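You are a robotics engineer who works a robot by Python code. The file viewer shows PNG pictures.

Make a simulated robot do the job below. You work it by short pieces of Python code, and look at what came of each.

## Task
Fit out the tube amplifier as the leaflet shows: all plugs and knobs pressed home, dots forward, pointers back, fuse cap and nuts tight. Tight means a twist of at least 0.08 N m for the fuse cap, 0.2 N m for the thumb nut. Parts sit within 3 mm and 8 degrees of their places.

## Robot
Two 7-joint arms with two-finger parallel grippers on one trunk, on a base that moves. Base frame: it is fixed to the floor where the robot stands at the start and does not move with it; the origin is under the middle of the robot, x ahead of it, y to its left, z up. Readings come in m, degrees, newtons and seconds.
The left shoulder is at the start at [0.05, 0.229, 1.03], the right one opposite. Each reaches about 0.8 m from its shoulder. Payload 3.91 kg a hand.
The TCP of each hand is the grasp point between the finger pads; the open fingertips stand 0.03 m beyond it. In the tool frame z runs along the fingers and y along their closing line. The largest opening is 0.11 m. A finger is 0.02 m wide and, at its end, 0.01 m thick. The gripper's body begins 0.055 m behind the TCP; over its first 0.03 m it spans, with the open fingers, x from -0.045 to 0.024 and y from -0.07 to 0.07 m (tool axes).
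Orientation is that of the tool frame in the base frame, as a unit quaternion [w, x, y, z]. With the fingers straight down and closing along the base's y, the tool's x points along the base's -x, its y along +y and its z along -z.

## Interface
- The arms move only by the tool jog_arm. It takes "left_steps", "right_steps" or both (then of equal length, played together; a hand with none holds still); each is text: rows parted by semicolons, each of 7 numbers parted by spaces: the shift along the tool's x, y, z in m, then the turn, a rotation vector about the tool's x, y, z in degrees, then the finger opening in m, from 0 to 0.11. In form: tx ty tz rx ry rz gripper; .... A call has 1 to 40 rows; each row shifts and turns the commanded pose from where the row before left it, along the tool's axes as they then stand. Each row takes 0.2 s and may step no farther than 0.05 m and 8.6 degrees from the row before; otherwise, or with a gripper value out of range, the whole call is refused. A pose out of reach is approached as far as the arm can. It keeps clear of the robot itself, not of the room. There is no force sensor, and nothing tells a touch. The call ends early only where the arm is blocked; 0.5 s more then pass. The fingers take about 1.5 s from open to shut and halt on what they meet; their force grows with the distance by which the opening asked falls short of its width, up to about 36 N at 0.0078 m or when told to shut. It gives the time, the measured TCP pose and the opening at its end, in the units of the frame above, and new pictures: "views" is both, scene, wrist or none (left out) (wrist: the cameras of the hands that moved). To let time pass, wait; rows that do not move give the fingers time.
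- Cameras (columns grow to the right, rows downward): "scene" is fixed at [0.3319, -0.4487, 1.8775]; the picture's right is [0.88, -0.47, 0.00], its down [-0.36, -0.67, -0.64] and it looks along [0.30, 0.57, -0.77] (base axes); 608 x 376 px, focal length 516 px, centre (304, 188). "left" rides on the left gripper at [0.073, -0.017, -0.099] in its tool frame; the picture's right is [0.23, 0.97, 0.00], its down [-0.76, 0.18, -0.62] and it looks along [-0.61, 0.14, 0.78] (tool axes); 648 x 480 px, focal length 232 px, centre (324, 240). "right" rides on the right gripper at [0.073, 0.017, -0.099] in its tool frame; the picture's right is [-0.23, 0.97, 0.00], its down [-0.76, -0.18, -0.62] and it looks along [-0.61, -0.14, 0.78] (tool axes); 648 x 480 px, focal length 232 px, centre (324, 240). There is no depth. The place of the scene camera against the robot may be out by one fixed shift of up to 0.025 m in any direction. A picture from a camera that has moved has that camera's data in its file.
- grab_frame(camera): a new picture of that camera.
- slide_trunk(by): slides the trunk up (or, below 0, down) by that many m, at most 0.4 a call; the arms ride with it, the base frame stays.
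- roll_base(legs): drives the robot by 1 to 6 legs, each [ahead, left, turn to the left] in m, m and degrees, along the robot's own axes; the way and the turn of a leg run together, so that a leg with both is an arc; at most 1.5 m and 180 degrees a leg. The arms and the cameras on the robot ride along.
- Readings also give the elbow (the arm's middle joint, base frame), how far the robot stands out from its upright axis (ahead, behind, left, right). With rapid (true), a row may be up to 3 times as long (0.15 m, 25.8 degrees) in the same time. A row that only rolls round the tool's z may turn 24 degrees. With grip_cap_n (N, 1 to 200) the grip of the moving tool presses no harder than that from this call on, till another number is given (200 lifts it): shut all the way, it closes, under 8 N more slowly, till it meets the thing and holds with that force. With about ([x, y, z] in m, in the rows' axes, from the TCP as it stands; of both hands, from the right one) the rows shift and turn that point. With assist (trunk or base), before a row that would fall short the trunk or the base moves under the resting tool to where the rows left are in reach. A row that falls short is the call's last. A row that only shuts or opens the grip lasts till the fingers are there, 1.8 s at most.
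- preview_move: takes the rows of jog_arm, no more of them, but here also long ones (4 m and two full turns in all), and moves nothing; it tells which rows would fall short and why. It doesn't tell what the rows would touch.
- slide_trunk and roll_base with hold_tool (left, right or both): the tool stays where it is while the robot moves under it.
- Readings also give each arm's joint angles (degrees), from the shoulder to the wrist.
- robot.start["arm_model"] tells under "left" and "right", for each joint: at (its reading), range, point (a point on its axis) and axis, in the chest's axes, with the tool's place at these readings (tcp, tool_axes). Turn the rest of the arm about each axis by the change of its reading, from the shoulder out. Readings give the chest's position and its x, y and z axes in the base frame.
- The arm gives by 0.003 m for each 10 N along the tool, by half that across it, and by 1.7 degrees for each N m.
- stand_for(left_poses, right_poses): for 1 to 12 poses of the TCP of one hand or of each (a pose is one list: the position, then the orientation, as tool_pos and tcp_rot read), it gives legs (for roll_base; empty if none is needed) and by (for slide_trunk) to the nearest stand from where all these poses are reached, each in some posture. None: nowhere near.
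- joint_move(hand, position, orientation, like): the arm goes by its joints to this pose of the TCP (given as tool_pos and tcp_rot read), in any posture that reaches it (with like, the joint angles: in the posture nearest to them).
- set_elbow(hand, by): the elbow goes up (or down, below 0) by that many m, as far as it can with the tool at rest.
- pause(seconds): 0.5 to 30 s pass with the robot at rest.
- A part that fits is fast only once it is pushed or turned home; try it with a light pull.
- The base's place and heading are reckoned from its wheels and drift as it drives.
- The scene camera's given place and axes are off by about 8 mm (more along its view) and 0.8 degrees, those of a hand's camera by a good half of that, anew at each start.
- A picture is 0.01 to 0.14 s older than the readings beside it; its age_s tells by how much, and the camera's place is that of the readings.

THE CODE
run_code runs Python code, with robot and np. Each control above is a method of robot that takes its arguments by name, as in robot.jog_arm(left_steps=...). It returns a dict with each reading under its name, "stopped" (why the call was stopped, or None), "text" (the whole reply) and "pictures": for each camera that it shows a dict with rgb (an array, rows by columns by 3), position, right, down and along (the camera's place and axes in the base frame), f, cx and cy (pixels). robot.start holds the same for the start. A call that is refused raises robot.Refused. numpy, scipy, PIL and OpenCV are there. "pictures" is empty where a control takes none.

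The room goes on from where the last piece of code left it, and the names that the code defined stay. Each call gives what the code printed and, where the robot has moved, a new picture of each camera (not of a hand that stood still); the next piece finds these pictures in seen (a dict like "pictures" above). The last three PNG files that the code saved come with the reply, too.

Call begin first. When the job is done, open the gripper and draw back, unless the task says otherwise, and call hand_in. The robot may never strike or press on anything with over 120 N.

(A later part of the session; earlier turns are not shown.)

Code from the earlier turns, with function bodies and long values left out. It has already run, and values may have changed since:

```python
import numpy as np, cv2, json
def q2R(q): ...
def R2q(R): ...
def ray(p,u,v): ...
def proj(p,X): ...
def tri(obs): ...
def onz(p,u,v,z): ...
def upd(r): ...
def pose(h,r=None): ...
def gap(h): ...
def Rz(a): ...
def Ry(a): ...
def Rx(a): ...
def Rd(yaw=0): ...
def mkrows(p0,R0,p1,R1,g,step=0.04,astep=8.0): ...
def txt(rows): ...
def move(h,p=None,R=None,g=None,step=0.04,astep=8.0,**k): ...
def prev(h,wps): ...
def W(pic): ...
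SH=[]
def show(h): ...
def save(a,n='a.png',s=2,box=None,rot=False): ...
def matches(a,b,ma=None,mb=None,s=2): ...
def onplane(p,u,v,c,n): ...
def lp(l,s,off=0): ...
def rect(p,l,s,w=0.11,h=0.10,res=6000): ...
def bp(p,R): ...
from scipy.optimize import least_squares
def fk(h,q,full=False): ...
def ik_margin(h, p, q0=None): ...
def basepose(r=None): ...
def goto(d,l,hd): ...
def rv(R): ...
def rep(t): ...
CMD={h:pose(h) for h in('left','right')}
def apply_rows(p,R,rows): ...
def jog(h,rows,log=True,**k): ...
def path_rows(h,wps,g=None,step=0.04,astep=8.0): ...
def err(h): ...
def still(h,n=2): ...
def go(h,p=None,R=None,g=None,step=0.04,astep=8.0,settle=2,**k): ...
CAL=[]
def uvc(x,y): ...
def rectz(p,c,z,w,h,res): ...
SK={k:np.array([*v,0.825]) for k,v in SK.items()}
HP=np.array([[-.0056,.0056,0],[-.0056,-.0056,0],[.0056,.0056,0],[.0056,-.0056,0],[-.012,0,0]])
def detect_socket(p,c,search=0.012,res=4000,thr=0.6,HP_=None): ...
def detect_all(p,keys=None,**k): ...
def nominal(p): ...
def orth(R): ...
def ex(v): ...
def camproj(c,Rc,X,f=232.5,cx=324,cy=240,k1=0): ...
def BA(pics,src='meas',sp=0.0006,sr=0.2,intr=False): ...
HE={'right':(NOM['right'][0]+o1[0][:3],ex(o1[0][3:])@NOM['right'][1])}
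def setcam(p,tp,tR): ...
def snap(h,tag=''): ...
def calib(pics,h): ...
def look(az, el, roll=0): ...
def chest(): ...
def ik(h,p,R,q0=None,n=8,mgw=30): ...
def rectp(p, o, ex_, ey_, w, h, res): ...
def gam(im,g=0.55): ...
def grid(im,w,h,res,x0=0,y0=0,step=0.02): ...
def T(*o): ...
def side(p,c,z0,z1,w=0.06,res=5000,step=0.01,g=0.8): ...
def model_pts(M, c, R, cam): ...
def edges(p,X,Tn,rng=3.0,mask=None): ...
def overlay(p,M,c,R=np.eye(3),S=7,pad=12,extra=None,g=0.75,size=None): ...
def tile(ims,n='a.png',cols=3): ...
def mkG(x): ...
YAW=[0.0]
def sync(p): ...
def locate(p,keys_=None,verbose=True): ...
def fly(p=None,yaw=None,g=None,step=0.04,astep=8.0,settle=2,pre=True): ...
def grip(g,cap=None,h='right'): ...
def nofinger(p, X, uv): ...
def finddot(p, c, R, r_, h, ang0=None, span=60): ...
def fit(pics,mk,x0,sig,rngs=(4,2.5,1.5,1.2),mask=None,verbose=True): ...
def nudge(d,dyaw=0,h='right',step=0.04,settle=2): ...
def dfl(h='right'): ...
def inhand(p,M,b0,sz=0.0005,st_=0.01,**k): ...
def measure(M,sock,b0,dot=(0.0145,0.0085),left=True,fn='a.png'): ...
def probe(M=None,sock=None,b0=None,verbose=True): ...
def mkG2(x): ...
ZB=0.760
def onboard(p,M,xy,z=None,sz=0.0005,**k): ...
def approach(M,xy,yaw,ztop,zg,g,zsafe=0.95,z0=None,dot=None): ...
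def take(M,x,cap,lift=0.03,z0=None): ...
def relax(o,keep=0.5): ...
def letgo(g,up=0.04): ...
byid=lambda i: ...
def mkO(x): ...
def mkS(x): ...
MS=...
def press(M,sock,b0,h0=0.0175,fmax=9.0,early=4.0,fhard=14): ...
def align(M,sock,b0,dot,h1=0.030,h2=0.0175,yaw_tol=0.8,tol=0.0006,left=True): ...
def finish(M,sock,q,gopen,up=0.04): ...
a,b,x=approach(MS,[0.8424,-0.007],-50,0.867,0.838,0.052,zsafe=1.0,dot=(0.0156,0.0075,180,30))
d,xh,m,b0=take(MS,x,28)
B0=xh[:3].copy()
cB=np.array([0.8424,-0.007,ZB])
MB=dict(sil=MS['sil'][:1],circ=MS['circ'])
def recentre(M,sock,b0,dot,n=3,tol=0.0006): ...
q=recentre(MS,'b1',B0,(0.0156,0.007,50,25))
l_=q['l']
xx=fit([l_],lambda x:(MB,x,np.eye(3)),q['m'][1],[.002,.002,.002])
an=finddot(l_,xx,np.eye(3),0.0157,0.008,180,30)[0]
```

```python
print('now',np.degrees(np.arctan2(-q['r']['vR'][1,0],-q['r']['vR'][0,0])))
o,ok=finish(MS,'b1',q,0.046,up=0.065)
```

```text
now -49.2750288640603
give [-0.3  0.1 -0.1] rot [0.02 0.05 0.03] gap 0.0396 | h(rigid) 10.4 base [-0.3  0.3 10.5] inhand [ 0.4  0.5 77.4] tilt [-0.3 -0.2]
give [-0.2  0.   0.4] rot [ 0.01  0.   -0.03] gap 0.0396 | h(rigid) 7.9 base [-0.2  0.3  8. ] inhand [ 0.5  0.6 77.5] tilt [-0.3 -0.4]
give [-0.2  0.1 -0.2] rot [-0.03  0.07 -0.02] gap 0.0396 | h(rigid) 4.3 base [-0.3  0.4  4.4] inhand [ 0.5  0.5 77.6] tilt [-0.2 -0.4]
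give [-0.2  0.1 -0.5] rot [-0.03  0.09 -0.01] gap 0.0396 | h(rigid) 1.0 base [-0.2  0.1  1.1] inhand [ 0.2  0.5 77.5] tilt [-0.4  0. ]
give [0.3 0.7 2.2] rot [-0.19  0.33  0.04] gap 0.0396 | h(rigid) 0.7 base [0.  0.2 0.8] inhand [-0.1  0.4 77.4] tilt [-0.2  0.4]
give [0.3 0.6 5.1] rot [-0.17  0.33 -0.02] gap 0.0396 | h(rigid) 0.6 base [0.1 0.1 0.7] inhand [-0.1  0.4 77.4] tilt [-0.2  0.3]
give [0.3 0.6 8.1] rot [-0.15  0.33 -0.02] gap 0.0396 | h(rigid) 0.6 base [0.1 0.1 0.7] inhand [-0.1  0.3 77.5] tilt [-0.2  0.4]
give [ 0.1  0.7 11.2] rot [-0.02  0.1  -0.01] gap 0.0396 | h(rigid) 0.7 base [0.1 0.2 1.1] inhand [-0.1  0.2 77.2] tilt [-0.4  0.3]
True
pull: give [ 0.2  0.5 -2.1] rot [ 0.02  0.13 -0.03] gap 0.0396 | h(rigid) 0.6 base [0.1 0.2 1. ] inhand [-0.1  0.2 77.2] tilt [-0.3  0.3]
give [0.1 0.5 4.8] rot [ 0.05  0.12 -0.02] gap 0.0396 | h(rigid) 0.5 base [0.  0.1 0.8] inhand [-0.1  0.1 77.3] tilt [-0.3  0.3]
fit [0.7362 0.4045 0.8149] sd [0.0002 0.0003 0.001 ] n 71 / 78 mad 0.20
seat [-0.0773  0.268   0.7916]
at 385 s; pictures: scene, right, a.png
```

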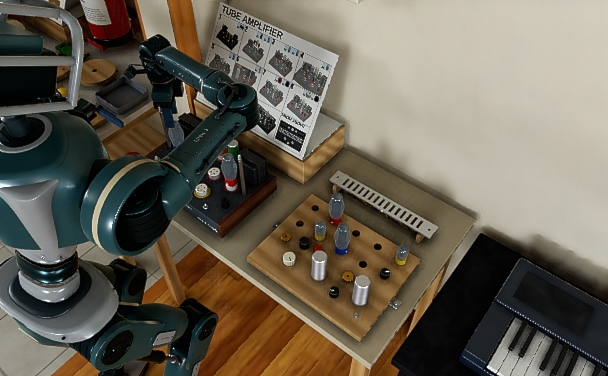

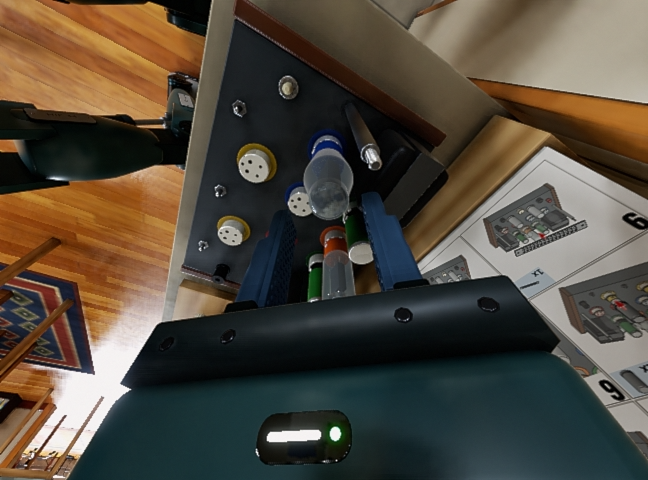

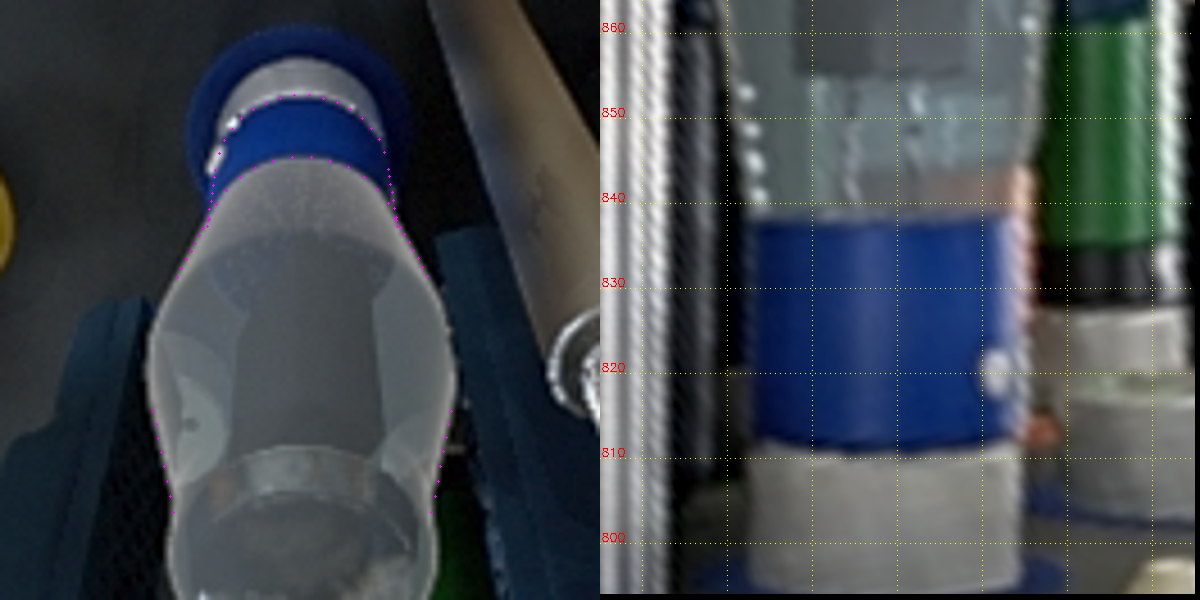

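```python
fly([0.735,0.40,1.04]);fly([0.80,0.03,1.04],0)
a,b,x=approach(MS,[0.8421,-0.0747],0,0.867,0.838,0.052,zsafe=0.99,dot=(0.0156,0.0075,180,30))
d,xh,m,b0=take(MS,x,28)
B0=xh[:3].copy()
if gap('right')<0.03: raise RuntimeError('no grip')
fly([0.84,-0.074,1.0]);fly([0.78,0.03,1.065]);fly([0.735,0.2664,1.065],0);fly([0.735,0.2664,1.035])
a=snap('right');locate(a);sync(a);fly([0.736,0.2664,0.98],step=0.02)
q=align(MS,'r2',B0,(0.0156,0.007,0,30))
if q['ok']: o,ok=finish(MS,'r2',q,0.046,up=0.065)
```

```text
fit [ 0.8421 -0.0743  0.7601] sd [0.0002 0.0001 0.0005] n 73 / 78 mad 0.29
fit [ 0.8421 -0.0746  0.7599] sd [0.0002 0.0001 0.0004] n 75 / 78 mad 0.19
offset [0.25 0.25] z 0.8376872889394587
dot (np.float64(180.7355035016127), np.float64(0.00772881390665929), np.float64(136.0))
gap 0.0396 (array([ 0.7, -0.1,  0.8]), array([-0.05,  0.05, -0.02]))
fit [ 0.8421 -0.0748  0.76  ] sd [0.0002 0.0001 0.0004] n 73 / 78 mad 0.20
inhand [-0.2554  0.0011 77.7726]
(array([ 1.1, -0.9,  0.5]), array([ 0.07,  0.03, -0.02]))
(array([ 1.3, -0.2,  1.7]), array([-0.05,  0.05, -0.02])) 0.0396
fit [-0.0002  0.0001  0.0779 -0.002   0.0036] sd [0.0003 0.0002 0.0004 0.0034 0.0062] n 73 / 78 mad 0.17
locate ['b2', 'r2', 'yL', 'yR'] d [ 0.01 -0.   -0.18] [ 0.01  0.01 -0.02] rms 0.04
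locate ['b2', 'yL', 'yR'] d [ 0.    0.05 -0.18] [-0.01 -0.01  0.01] rms 0.06
fit [-0.0004 -0.0001  0.0779  0.0015 -0.004 ] sd [0.0003 0.0002 0.0004 0.0035 0.0062] n 74 / 78 mad 0.20
base-socket mm [ 0.42  0.34 30.38] tilt [ 0.06 -0.12] yaw err -0.1 dot h 7.0 con 224
locate ['b2', 'yL', 'yR'] d [-0.03 -0.84  0.45] [ 0.   -0.02 -0.05] rms 0.05
fit [-0.0004 -0.0001  0.0779  0.0023 -0.0044] sd [0.0002 0.0002 0.0004 0.0034 0.0061] n 73 / 78 mad 0.20
base-socket mm [ 0.75 -0.24 18.19] tilt [-0.31  0.3 ] yaw err -0.2 dot h 7.1 con 208
locate ['b2', 'yL', 'yR'] d [-0.01 -0.85  0.39] [-0.01 -0.01 -0.05] rms 0.04
fit [-0.0003 -0.0001  0.0779  0.0021 -0.0038] sd [0.0002 0.0002 0.0004 0.0034 0.0061] n 73 / 78 mad 0.18
base-socket mm [ 0.62 -0.24 17.8 ] tilt [-0.27  0.24] yaw err -0.1 dot h 7.1 con 215
locate ['b2', 'yL', 'yR'] d [ 0.98 -0.06  0.79] [ 0.02 -0.02 -0.06] rms 0.05
fit [-0.0003 -0.0001  0.0779  0.0014 -0.0029] sd [0.0003 0.0002 0.0004 0.0034 0.0062] n 73 / 78 mad 0.19
base-socket mm [-0.52 -0.17 18.65] tilt [-0.27  0.25] yaw err -0.1 dot h 7.2 con 220
give [-0.2 -0.  -0.1] rot [0.01 0.04 0.03] gap 0.0396 | h(rigid) 10.4 base [-0.6 -0.2 10.5] inhand [-0.3 -0.2 77.8] tilt [-0.2  0.4]
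give [-0.1  0.  -0.6] rot [0.02 0.06 0.05] gap 0.0396 | h(rigid) 6.9 base [-0.9 -0.   6.9] inhand [ 0.  -0.1 77.9] tilt [0.2 0.2]
give [-0.1  0.  -0.4] rot [0.03 0.04 0.04] gap 0.0396 | h(rigid) 4.1 base [-0.5 -0.1  4.1] inhand [-0.2 -0.1 77.9] tilt [-0.2  0.3]
give [-0.2  0.1 -0.6] rot [-0.01  0.03  0.03] gap 0.0396 | h(rigid) 0.8 base [-0.3 -0.   0.9] inhand [-0.5 -0.1 77.9] tilt [-0.5  0.3]
give [ 0.3 -0.1  1.9] rot [ 0.07 -0.03  0.03] gap 0.0396 | h(rigid) 0.4 base [ 0.1 -0.1  0.3] inhand [-0.4 -0.1 77.9] tilt [-0.5  0.2]
give [ 0.3 -0.1  4.9] rot [ 0.06 -0.1   0.04] gap 0.0396 | h(rigid) 0.4 base [ 0.2 -0.2  0.3] inhand [-0.3 -0.1 77.9] tilt [-0.5  0.3]
give [ 0.3 -0.1  7.9] rot [ 0.07 -0.17  0.03] gap 0.0396 | h(rigid) 0.4 base [ 0.2 -0.1  0.4] inhand [-0.2 -0.1 77.9] tilt [-0.5  0.2]
give [ 0.2 -0.1 10.9] rot [ 0.09 -0.31  0.04] gap 0.0396 | h(rigid) 0.4 base [ 0.2 -0.1  0.3] inhand [-0.2 -0.1 77.9] tilt [-0.6  0.2]
True
pull: give [ 0.2 -0.1 -2. ] rot [ 0.07 -0.13  0.04] gap 0.0396 | h(rigid) 0.4 base [ 0.1 -0.2  0.3] inhand [-0.3 -0.1 77.9] tilt [-0.5  0.3]
give [ 0.3 -0.1  5. ] rot [ 0.06 -0.13  0.04] gap 0.0396 | h(rigid) 0.4 base [ 0.1 -0.2  0.3] inhand [-0.3 -0.2 77.9] tilt [-0.5  0.3]
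fit [0.7356 0.2664 0.8154] sd [0.0003 0.0001 0.001 ] n 73 / 78 mad 0.28
seat [-0.3966 -0.0009  1.2477]
at 419 s; pictures: scene, right, a.png
```

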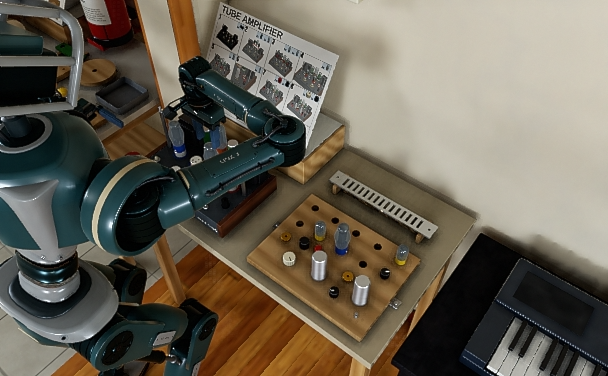

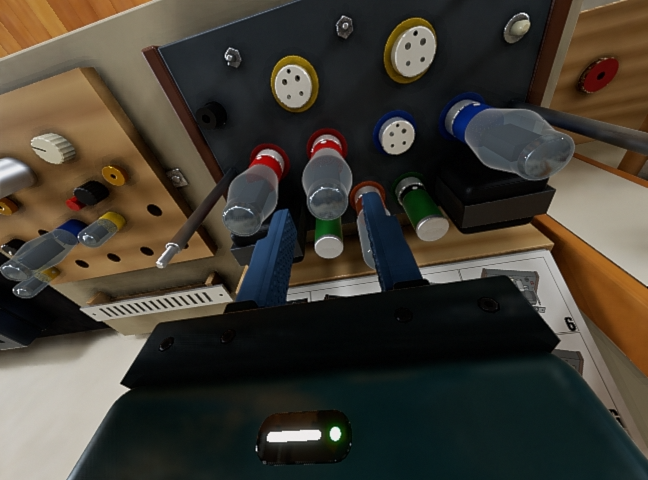

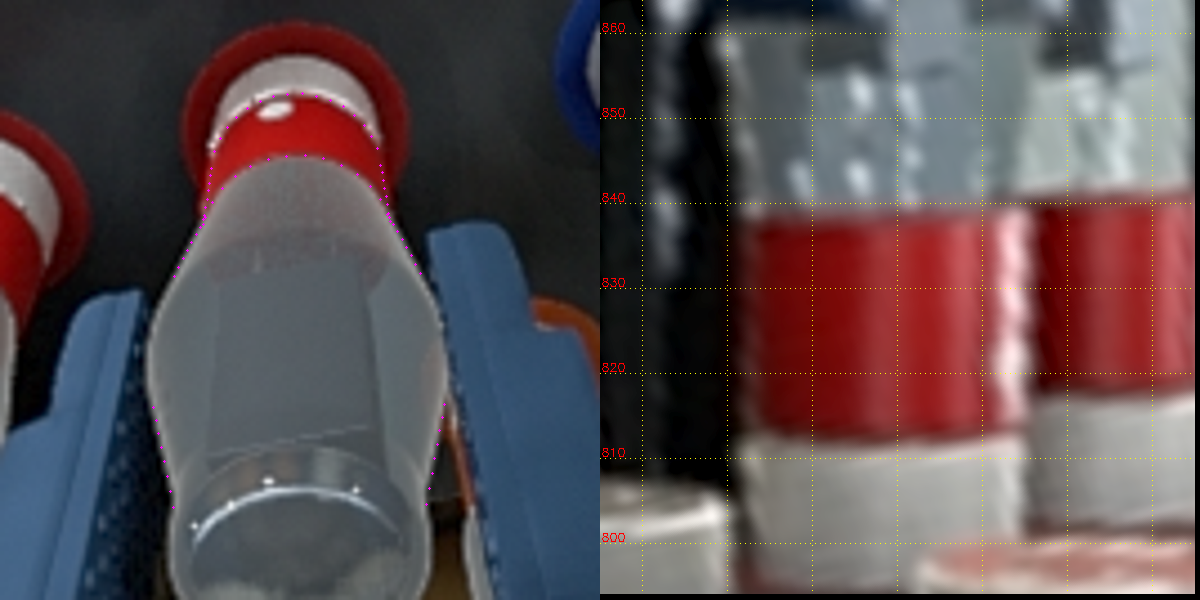

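```python
fly([0.735,0.266,1.04]);fly([0.76,0.03,1.04],-135)
a,b,x=approach(MS,[0.774,-0.1424],-270,0.867,0.838,0.052,zsafe=0.99,dot=(0.0156,0.0075,-90,30))
d,xh,m,b0=take(MS,x,28)
B0=xh[:3].copy()
if gap('right')<0.03: raise RuntimeError('no grip')
fly([0.774,-0.142,1.0]);fly([0.76,0.03,1.065],-135);fly([0.735,0.3383,1.065],0);fly([0.735,0.3383,1.035])
a=snap('right');locate(a);sync(a);fly([0.736,0.3383,0.98],step=0.02)
q=align(MS,'b2',B0,(0.0156,0.007,0,30))
if q['ok']: o,ok=finish(MS,'b2',q,0.046,up=0.065)
```

```text
fit [ 0.7746 -0.142   0.7602] sd [0.0001 0.0002 0.0005] n 74 / 78 mad 0.20
fit [ 0.7745 -0.1423  0.7599] sd [0.0001 0.0002 0.0004] n 75 / 78 mad 0.17
offset [-0.69 -0.09] z 0.8387626108381254
dot (np.float64(-90.48503528919433), np.float64(0.007219057774487149), np.float64(195.0))
gap 0.04 (array([-0.3,  0.2, -0.1]), array([-0.05, -0.06, -0.02]))
fit [ 0.775  -0.1424  0.7601] sd [0.0001 0.0002 0.0004] n 73 / 78 mad 0.16
inhand [ 0.2465 -0.0054 78.8118]
(array([-1.2, -1.1,  0.4]), array([-0.05, -0.06, -0.02]))
(array([-2.1, -1.5,  1.2]), array([ 0.04,  0.01, -0.02])) 0.04
fit [ 0.0003  0.0003  0.0788 -0.0066  0.005 ] sd [0.0002 0.0002 0.0004 0.0035 0.0061] n 74 / 78 mad 0.19
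locate ['b2', 'yL', 'yR'] d [0.14 0.51 0.12] [ 0.02 -0.   -0.02] rms 0.04
locate ['yL', 'yR'] d [-0.68  0.92  0.23] [ 0.01  0.01 -0.05] rms 0.05
fit [ 0.0002  0.0001  0.0787 -0.0006 -0.0024] sd [0.0002 0.0002 0.0004 0.0035 0.0059] n 75 / 78 mad 0.18
base-socket mm [-0.41 -0.29 30.37] tilt [-0.24 -0.04] yaw err -0.1 dot h 7.0 con 196
locate ['yL', 'yR'] d [-0.11  0.16 -0.51] [ 0.01 -0.01  0.04] rms 0.06
fit [ 0.0003  0.0001  0.0787 -0.001  -0.0016] sd [0.0002 0.0002 0.0004 0.0034 0.0057] n 74 / 78 mad 0.18
base-socket mm [ 0.68  0.43 16.84] tilt [-0.23 -0.11] yaw err 0.0 dot h 7.1 con 218
locate ['yL', 'yR'] d [-0.34  0.12 -0.05] [0.   0.01 0.01] rms 0.06
fit [ 0.0003  0.0001  0.0787 -0.0002 -0.0012] sd [0.0002 0.0002 0.0004 0.0034 0.0057] n 75 / 78 mad 0.19
base-socket mm [ 0.03 -0.15 17.01] tilt [-0.21 -0.11] yaw err -0.2 dot h 7.2 con 203
give [-0.1 -0.   0.2] rot [-0.11  0.03 -0.01] gap 0.0400 | h(rigid) 10.7 base [-0.2 -0.2 11. ] inhand [ 0.4  0.1 78.4] tilt [-0.2  0. ]
give [0.1 0.  0.6] rot [-0.09  0.02 -0.01] gap 0.0400 | h(rigid) 8.1 base [-0.1 -0.2  8.4] inhand [ 0.5  0.  78.4] tilt [-0.1  0.1]
give [0.2 0.1 0.1] rot [-0.11  0.04  0.  ] gap 0.0400 | h(rigid) 4.6 base [-0.2 -0.1  4.9] inhand [ 0.7  0.1 78.4] tilt [ 0.1 -0. ]
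give [-0.3  0.6  0.6] rot [-0.19  0.   -0.03] gap 0.0400 | h(rigid) 2.1 base [-0.1  0.3  2.3] inhand [ 0.2  0.1 78.5] tilt [-0.5  0.1]
give [-0.   0.3  1.9] rot [-0.21  0.03  0.  ] gap 0.0400 | h(rigid) 0.4 base [ 0.  -0.1  0.7] inhand [ 0.2 -0.  78.4] tilt [-0.5  0.2]
give [0.  0.4 4.9] rot [-0.23  0.04 -0.  ] gap 0.0400 | h(rigid) 0.4 base [ 0.  -0.2  0.7] inhand [ 0.3 -0.1 78.4] tilt [-0.4  0.3]
give [0.  0.3 7.9] rot [-0.21  0.04  0.  ] gap 0.0400 | h(rigid) 0.4 base [ 0.  -0.1  0.7] inhand [ 0.3  0.  78.4] tilt [-0.4  0.2]
give [-0.   0.4 10.8] rot [-0.24 -0.06 -0.01] gap 0.0400 | h(rigid) 0.3 base [ 0.1 -0.1  0.6] inhand [ 0.3  0.  78.5] tilt [-0.5  0.2]
True
pull: give [ 0.   0.3 -1.9] rot [-0.21  0.07  0.  ] gap 0.0400 | h(rigid) 0.4 base [ 0.  -0.1  0.6] inhand [ 0.2 -0.  78.4] tilt [-0.4  0.2]
give [0.  0.3 5. ] rot [-0.2   0.03  0.  ] gap 0.0400 | h(rigid) 0.3 base [ 0.  -0.1  0.6] inhand [ 0.2 -0.  78.4] tilt [-0.4  0.2]
fit [0.7359 0.3383 0.815 ] sd [0.0003 0.0001 0.001 ] n 71 / 78 mad 0.23
seat [-0.302  -0.0597  0.9095]
at 462 s; pictures: scene, right, a.png
```

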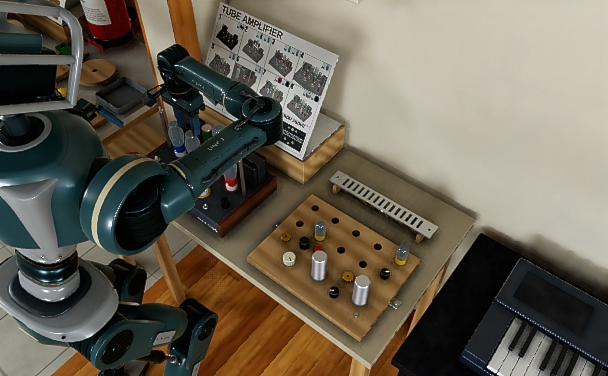

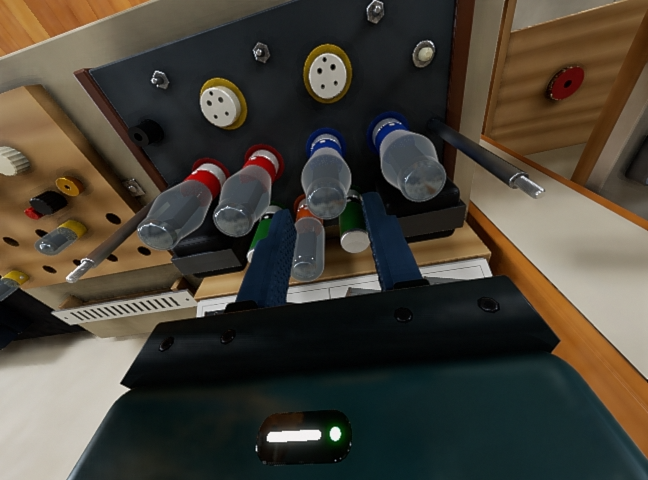

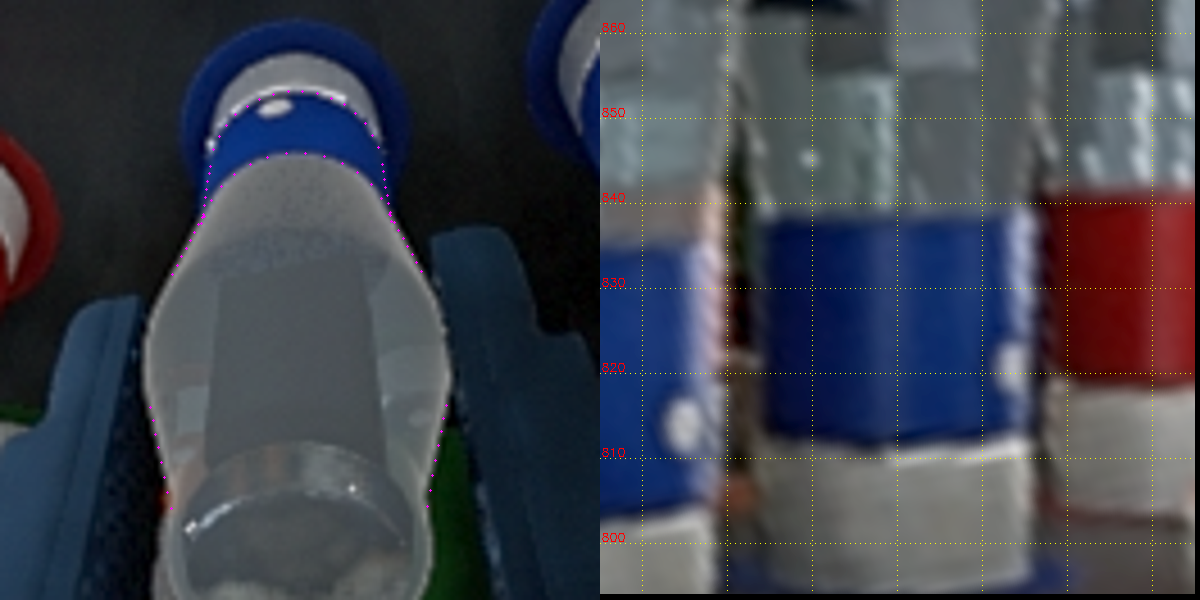

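```python
fly([0.70,0.33,1.02])
ps=[p for p in CAL if 'vp' in p]
for p in ps: p['gap']=0.11
RING={}
for k in('yR','yL','r1','r2','b2','b1'):
    mk=lambda x:(dict(circ=[(0,x[3],75,16)]),np.array(x[:3]),np.eye(3))
    x=fit(ps,mk,[*SK[k][:2],0.799,0.021],[.002,.002,.003,.002],mask=nofinger);RING[k]=x
mk=lambda x:(dict(circ=[(0,x[3],180,24)]),np.array(x[:3]),np.eye(3))
xs=fit(ps,mk,[*SK['yR'],0.016],[.001,.001,.001,.001],mask=nofinger)
ims=[]
for nm,c in(('shM',(0.643,0.3025)),('shR',(0.643,0.2045)),('shL',(0.643,0.4005)),('lamp',(0.676,0.4385)),('holder',(0.6755,0.1663))):
    ims.append(np.vstack([gam(rectz(p,c,0.81,0.04,0.04,7000),0.6) for p in (CAL[14],CAL[4],CAL[1])]))
tile(ims,'a.png',5)
```

```text
fit [0.6719 0.2505 0.7978 0.0221] sd [0.0001 0.0001 0.0003 0.0001] n 372 / 384 mad 0.07
fit [0.6721 0.3544 0.798  0.0221] sd [0.0001 0.0001 0.0003 0.    ] n 351 / 384 mad 0.07
fit [0.7357 0.2005 0.7979 0.0158] sd [0.0001 0.0001 0.0003 0.0001] n 356 / 384 mad 0.07
fit [0.7393 0.2658 0.7975 0.0188] sd [0.0001 0.0002 0.0005 0.0001] n 300 / 384 mad 0.36
fit [0.7358 0.3382 0.798  0.0222] sd [0.0001 0.0001 0.0003 0.0001] n 375 / 384 mad 0.09
fit [0.7361 0.4042 0.7977 0.0221] sd [0.0001 0.0001 0.0003 0.0001] n 363 / 384 mad 0.17
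fit [0.6718 0.2506 0.8134 0.0161] sd [0.0001 0.0001 0.0001 0.    ] n 567 / 576 mad 0.17
at 463 s; pictures: scene, right, a.png
```

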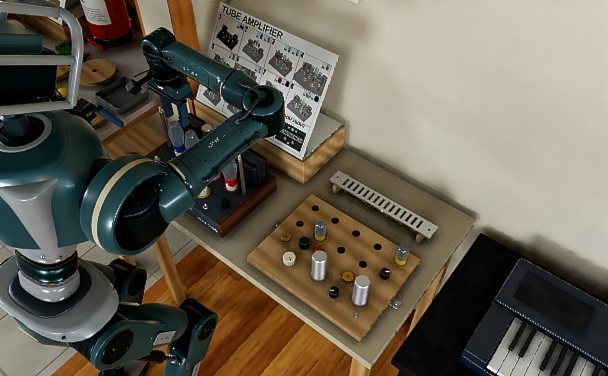

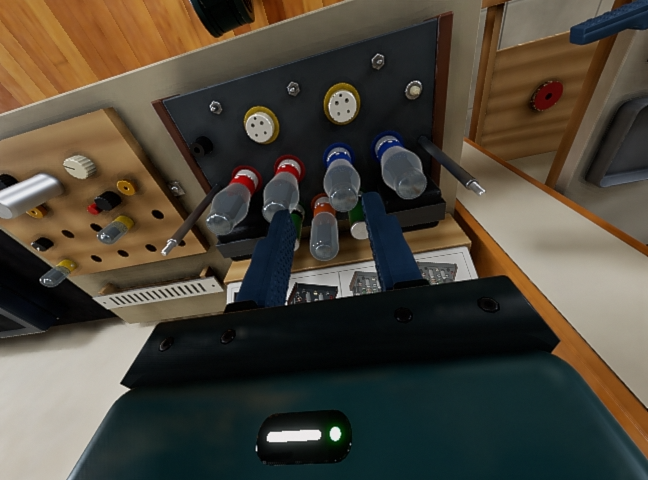

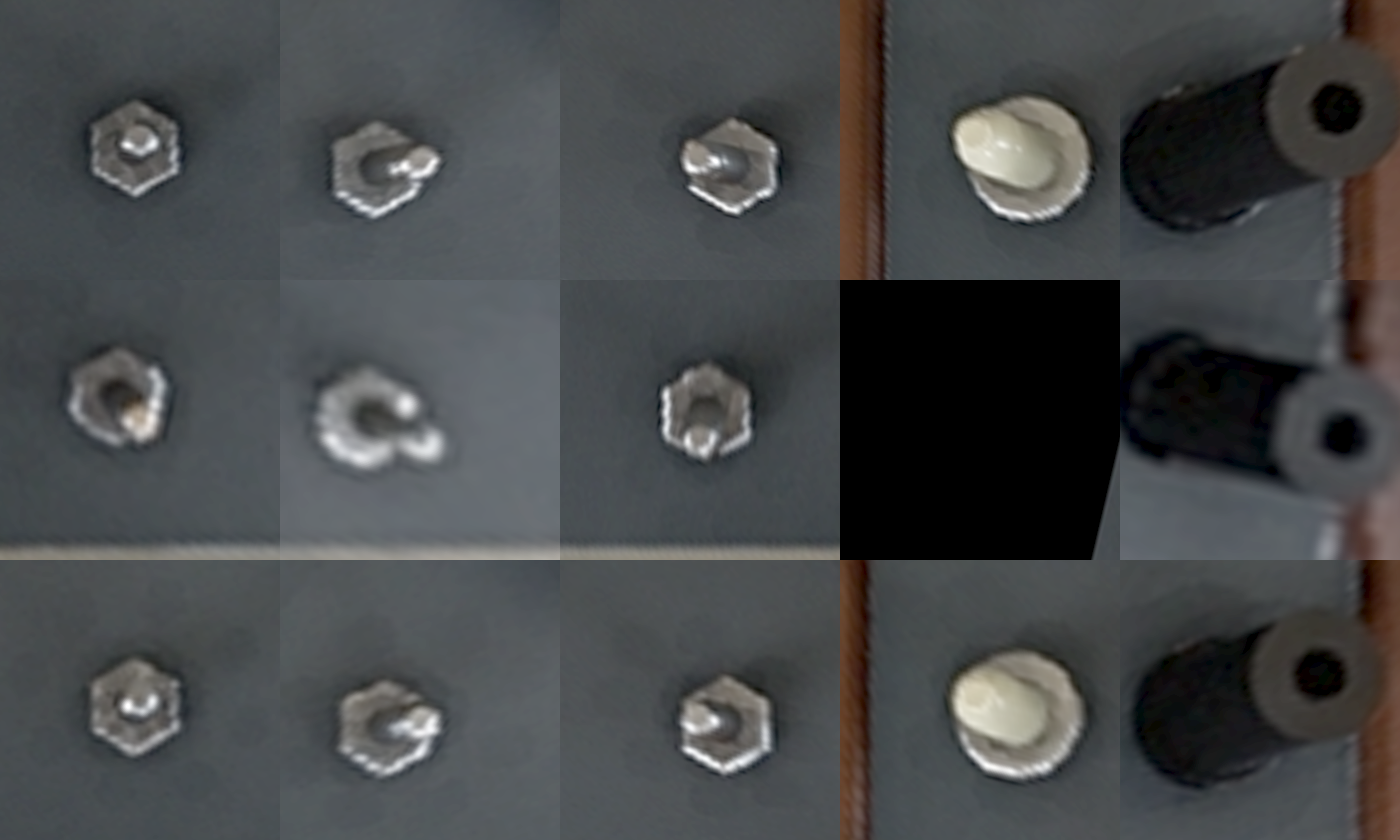

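```python
mkH=lambda x:(dict(circ=[(0,x[3],180,20),(0,x[4],180,12)]),np.array(x[:3]),np.eye(3))
XH=fit(ps,mkH,[0.6755,0.1663,0.821,0.009,0.0034],[.001,.001,.002,.001,.001],mask=nofinger,rngs=(2,1.5,1.2))
mkL=lambda x:(dict(circ=[(0,x[3],100,16)],sil=[(0.002,x[4],0.008,x[4],5)]),np.array(x[:3]),np.eye(3))
XL=fit(ps,mkL,[0.676,0.4385,0.799,0.009,0.004],[.001,.001,.002,.001,.001],mask=nofinger,rngs=(2,1.5,1.2))
mkP=lambda x:(dict(circ=[(0,x[3],180,18)]),np.array(x[:3]),np.eye(3))
XP={}
for nm,c in(('M',(0.642,0.3025)),('R',(0.642,0.2045)),('L',(0.642,0.4005))):
    XP[nm]=fit(ps,mkP,[*c,0.799,0.0066],[.001,.001,.002,.001],mask=nofinger,rngs=(2,1.5,1.2))
tile([overlay(p,*mkH(XH),size=300,g=0.5) for p in (CAL[14],CAL[1],CAL[6],CAL[9])]+[overlay(p,*mkL(XL),size=300) for p in (CAL[14],CAL[1],CAL[6],CAL[9])]+[overlay(CAL[14],*mkP(XP[k]),size=300) for k in 'MRL'],'a.png',4)
l_=[p for p in SH if p.get('hand')=='left' and p.get('tp',[0,0,0])[2]<0.92][0]
tile([side(l_,XP['L'],0.79,0.83,0.04,10000,step=0.005),side(l_,XL,0.79,0.83,0.04,10000,step=0.005),side(l_,XP['M'],0.79,0.83,0.04,10000,step=0.005)],'b.png')
```

```text
fit [0.6759 0.1665 0.822  0.0092 0.0036] sd [0.     0.0001 0.0001 0.     0.    ] n 705 / 768 mad 0.16
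fit [0.6762 0.4383 0.8    0.0092 0.0044] sd [0.     0.0001 0.0002 0.0001 0.    ] n 448 / 624 mad 0.17
fit [0.6429 0.3025 0.7999 0.0067] sd [0.0001 0.0001 0.0003 0.    ] n 375 / 432 mad 0.30
fit [0.6399 0.2048 0.7997 0.0066] sd [0.0001 0.0001 0.0003 0.0001] n 371 / 432 mad 0.33
fit [0.6402 0.4004 0.7997 0.0067] sd [0.0001 0.0001 0.0002 0.    ] n 313 / 432 mad 0.29
at 463 s; pictures: a.png, b.png
```

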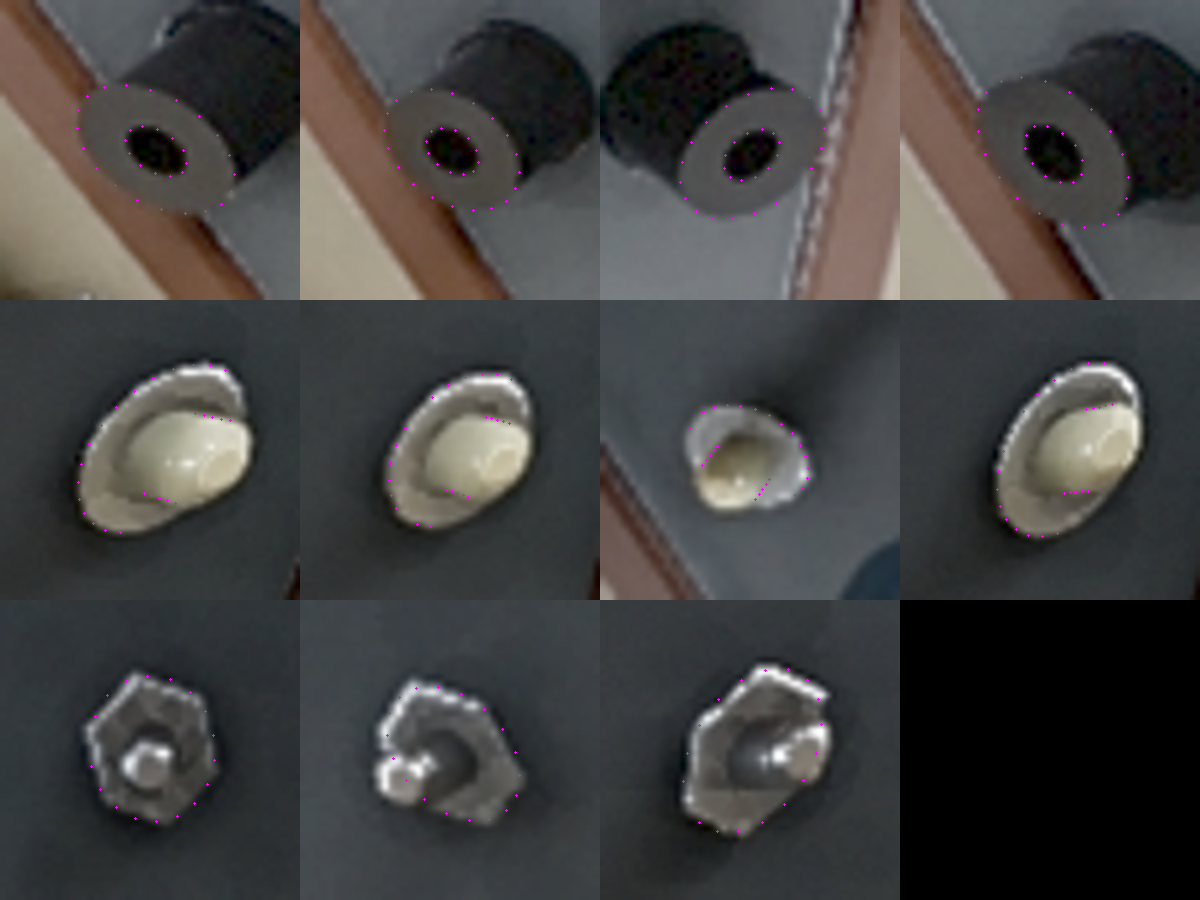

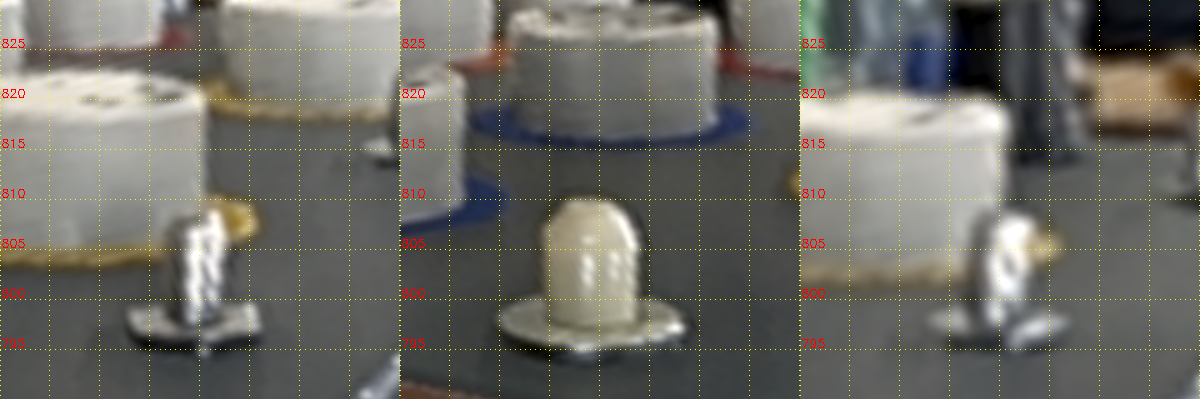

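```python
LM={k:(dict(circ=[(0,0.0221,100,20)]),np.array([*SK[k][:2],0.798])) for k in('yR','yL','r1','r2','b2','b1')}
LM['holder']=(dict(circ=[(0,0.0092,180,16),(0,0.0036,180,8)]),XH[:3].copy())
LM['lamp']=(dict(circ=[(0,0.0092,100,12)]),XL[:3].copy())
for k in 'MRL': LM['sh'+k]=(dict(circ=[(0,0.0067,180,12)]),XP[k][:3].copy())
OCC={k:(*SK[k][:2],0.0165,0.7985,0.8141) for k in SK}
for k in('r1','r2','b1','b2'): OCC[k+'t']=(*SK[k][:2],0.020,0.83,0.92)
OCC['holder']=(0.6759,0.1665,0.0095,0.7985,0.8205)
HELD=[None]   # (radius, z0, z1) in the tool frame
def visible(p,X,uv):
    ok=nofinger(p,X,uv);C=p['position']
    for t in np.linspace(0.005,0.75,100):
        q=X+(C-X)*t
        for (x,y,r_,z0,z1) in OCC.values(): ok&=~((np.hypot(q[:,0]-x,q[:,1]-y)<r_)&(q[:,2]>z0)&(q[:,2]<z1))
        if HELD[0] and p['hand']=='right':
            qt=(q-p['vp'])@p['vR'];r_,z0,z1=HELD[0];ok&=~((np.hypot(qt[:,0],qt[:,1])<r_+0.002)&(qt[:,2]>z0)&(qt[:,2]<z1+0.002))
    return ok
FREE=['yR','yL']
def locate(p,keys_=None,verbose=True,holes=True):
    h=p['hand'];p0,R0=(p['tp']+p['tp2'])/2,orth(p['tR']+p['tR2']);setcam(p,p0,R0)
    obs=detect_all(p,FREE,search=0.003,thr=0.6) if (holes and FREE) else []
    Xh=np.array([SK[o[0]]+HP[o[1]] for o in obs]).reshape(-1,3);uvh=np.array([o[2] for o in obs]).reshape(-1,2)
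    if len(obs):
        v=visible(p,Xh+[0,0,0.0005],uvh);Xh,uvh=Xh[v],uvh[v]
    mp=[model_pts(M,c,np.eye(3),p['position']) for M,c in LM.values()]
    X=np.vstack([m[0] for m in mp]);Tn=np.vstack([m[1] for m in mp]);wk=np.concatenate([np.full(len(m[0]),0.45 if k.startswith('sh') else 1.0) for k,m in zip(LM,mp)])
    v=visible(p,X+[0,0,0.0003],proj(p,X))&((X-p['position'])@p['along']>0.03);X,Tn,wk=X[v],Tn[v],wk[v]
    x=np.zeros(6);w=np.zeros(0)
    for rng in(2.5,1.5,1.0):
        if len(X): uv,n,w=edges(p,X,Tn,rng);w=w*wk
        cs=max(0.25,rng/4)
        def f(x):
            tR=ex(x[3:])@R0;c=p0+x[:3]+tR@HE[h][0];Rc=tR@HE[h][1];e=[]
            if len(Xh): e.append(((camproj(c,Rc,Xh)-uvh)/0.12).ravel())
            if len(X):
                r_=((camproj(c,Rc,X)-uv)*n).sum(1);f.r=r_;e.append(np.sign(r_)*cs*np.sqrt(np.log1p((r_/cs)**2))*w/0.3)
            return np.concatenate(e+[x[:3]/0.0005,x[3:]/np.radians(0.06)])
        s=least_squares(f,x+1e-7,x_scale=1e-3);x=s.x;setcam(p,p0+x[:3],ex(x[3:])@R0)
    sd=np.sqrt(np.diag(np.linalg.inv(s.jac.T@s.jac)))[:3]*1000
    if verbose: print('locate holes',len(Xh),'edges',int((w>0.2).sum()),'d',(x[:3]*1000).round(2),'sd',sd.round(2),'mad %.2f'%(np.median(abs(f.r[w>0.2])) if (w>0.2).any() else -1))
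    return True
for p in [p for p in SH if p.get('hand')=='right' and 'tp2' in p][-16::3]:
    v0=p['vp'].copy();pp=dict(p);HELD[0]=(0.02,-0.03,0.078) if p['gap']<0.043 else None
    locate(pp,holes=False);print('   vs holes',((pp['vp']-v0)*1000).round(2))
HELD[0]=None
def mkY(x): return dict(sil=[(0.002,x[3],0.016,x[3],6),(0.022,x[4],0.046,x[4],8)],circ=[(0.0,x[3],70,14),(x[5],x[3],70,14)]),np.array(x[:3]),np.eye(3)
for c,ids in(((0.774,-0.075),(56,57,83,84,116,117)),((0.842,-0.279),(57,58,81,82,85))):
    pp=[SH[i] for i in ids]
    x=fit(pp,mkY,[*c,ZB,0.0135,0.0135,0.018],[.002,.002,.001,.001,.001,.002],mask=nofinger)
tile([overlay(p,*mkY(x),size=380) for p in pp],'b.png',3)
```

```text
locate holes 0 edges 185 d [-0.16  0.02 -0.54] sd [0.18 0.18 0.17] mad 0.14
   vs holes [0.05 0.08 0.54]
locate holes 0 edges 176 d [-0.29  0.21  0.03] sd [0.11 0.1  0.12] mad 0.12
   vs holes [0.05 0.09 0.08]
locate holes 0 edges 175 d [ 0.21 -0.51 -0.53] sd [0.1  0.09 0.11] mad 0.13
   vs holes [0.02 0.07 0.13]
locate holes 0 edges 171 d [ 0.61 -0.31  0.38] sd [0.1  0.09 0.11] mad 0.13
   vs holes [0.02 0.1  0.03]
locate holes 0 edges 169 d [ 0.6  -0.32  0.31] sd [0.1  0.09 0.11] mad 0.13
   vs holes [ 0.04  0.09 -0.  ]
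locate holes 0 edges 181 d [ 0.44 -0.99 -0.06] sd [0.16 0.15 0.15] mad 0.13
   vs holes [0.04 0.14 0.25]
fit [ 0.7747 -0.0747  0.7614  0.0136  0.0138  0.0172] sd [0.0001 0.0001 0.0003 0.0001 0.0001 0.0003] n 312 / 336 mad 0.26
fit [ 0.8412 -0.2784  0.7615  0.0133  0.0138  0.017 ] sd [0.0002 0.0001 0.0003 0.0001 0.0002 0.0003] n 230 / 280 mad 0.37
at 463 s; pictures: b.png
```

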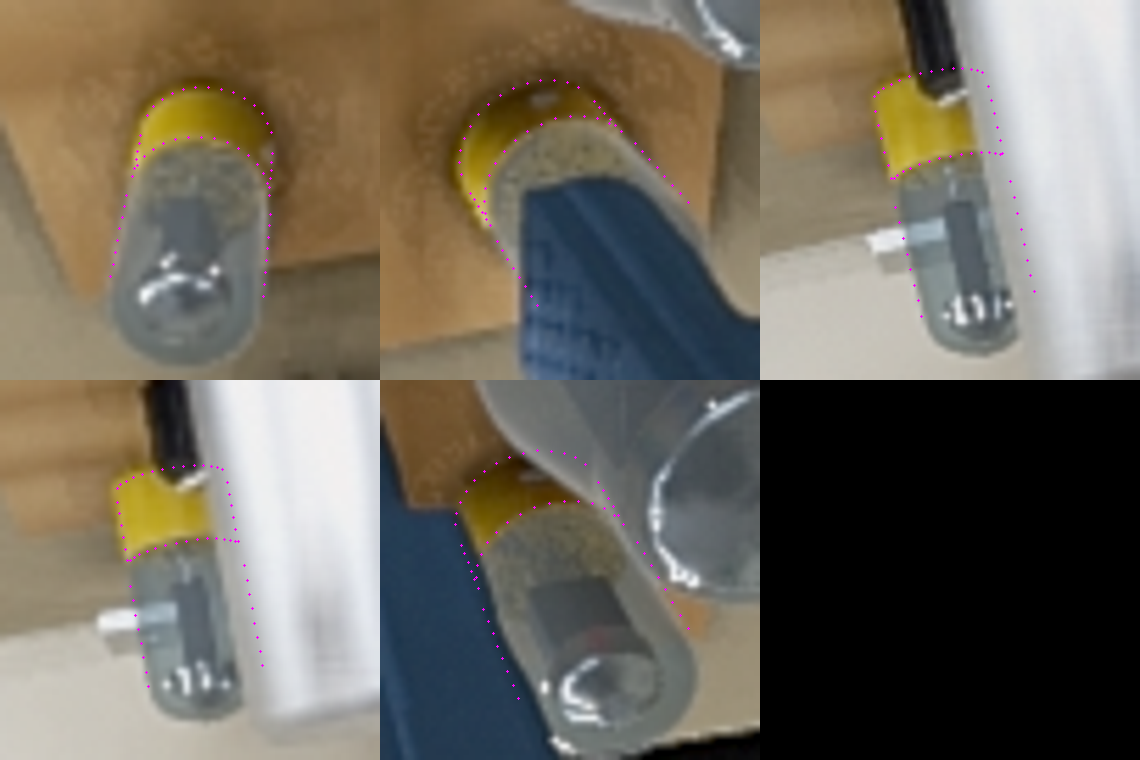

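```python
MY=dict(sil=[(0.002,0.0136,0.016,0.0136,8),(0.022,0.0137,0.046,0.0137,10)],circ=[(0.0005,0.0136,70,16),(0.0182,0.0136,70,14)])
fly([0.72,0.30,1.04]);fly([0.76,0.03,1.04],-135)
a,b,x=approach(MY,[0.7745,-0.0747],-270,0.819,0.819,0.040,zsafe=0.97,dot=(0.0137,0.0075,-90,30))
d,xh,m,b0=take(MY,x,28)
B0=xh[:3].copy();HELD[0]=(0.014,0.0,B0[2])
if gap('right')<0.022: raise RuntimeError('no grip')
fly([0.774,-0.075,0.99]);fly([0.72,0.03,1.045],-135);fly([0.672,0.3545,1.045],0);fly([0.67,0.3545,0.96])
q=align(MY,'yL',B0,(0.0137,0.007,0,30))
```

```text
fit [ 0.7739 -0.0738  0.7601] sd [0.0001 0.0002 0.0005] n 65 / 66 mad 0.20
fit [ 0.7749 -0.0741  0.7601] sd [0.0001 0.0002 0.0005] n 65 / 66 mad 0.18
offset [-0.77 -0.97] z 0.819861295885558
fit [ 0.7755 -0.0741  0.7601] sd [0.0001 0.0002 0.0005] n 64 / 66 mad 0.16
offset [-0.62  0.46] z 0.8200610197774307
dot (np.float64(-90.98787296449883), np.float64(0.008164848791342156), np.float64(150.0))
gap 0.0253 (array([-1.5, -0.4,  0.5]), array([-0.04,  0.05,  0.06]))
fit [ 0.7758 -0.074   0.76  ] sd [0.0001 0.0002 0.0005] n 41 / 66 mad 0.10
inhand [-0.7809  0.0426 60.0585]
(array([-1.6, -0.8,  0.4]), array([-0.04,  0.05,  0.06]))
(array([-0.9, -0.8, -0.1]), array([-0.04,  0.05,  0.06])) 0.0253
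fit [-0.0006  0.      0.0601 -0.0003 -0.0007] sd [0.0003 0.0002 0.0005 0.0085 0.0081] n 39 / 66 mad 0.08
locate holes 5 edges 151 d [-0.68 -0.08  0.14] sd [0.11 0.1  0.12] mad 0.14
fit [-0.0007 -0.0001  0.0601  0.0016 -0.0045] sd [0.0003 0.0002 0.0005 0.0086 0.0085] n 39 / 66 mad 0.17
base-socket mm [-1.42  0.03 30.08] tilt [-0.27  0.11] yaw err -0.2 dot h 8.0 con 150
locate holes 5 edges 156 d [ 0.4  -0.22  0.15] sd [0.1  0.09 0.11] mad 0.14
fit [-0.0007 -0.0001  0.0601  0.001  -0.0027] sd [0.0003 0.0002 0.0005 0.0086 0.0083] n 39 / 66 mad 0.16
base-socket mm [ 0.5   0.1  17.76] tilt [-0.18  0.08] yaw err -0.3 dot h 8.1 con 153
at 492 s; pictures: scene, right, a.png
```

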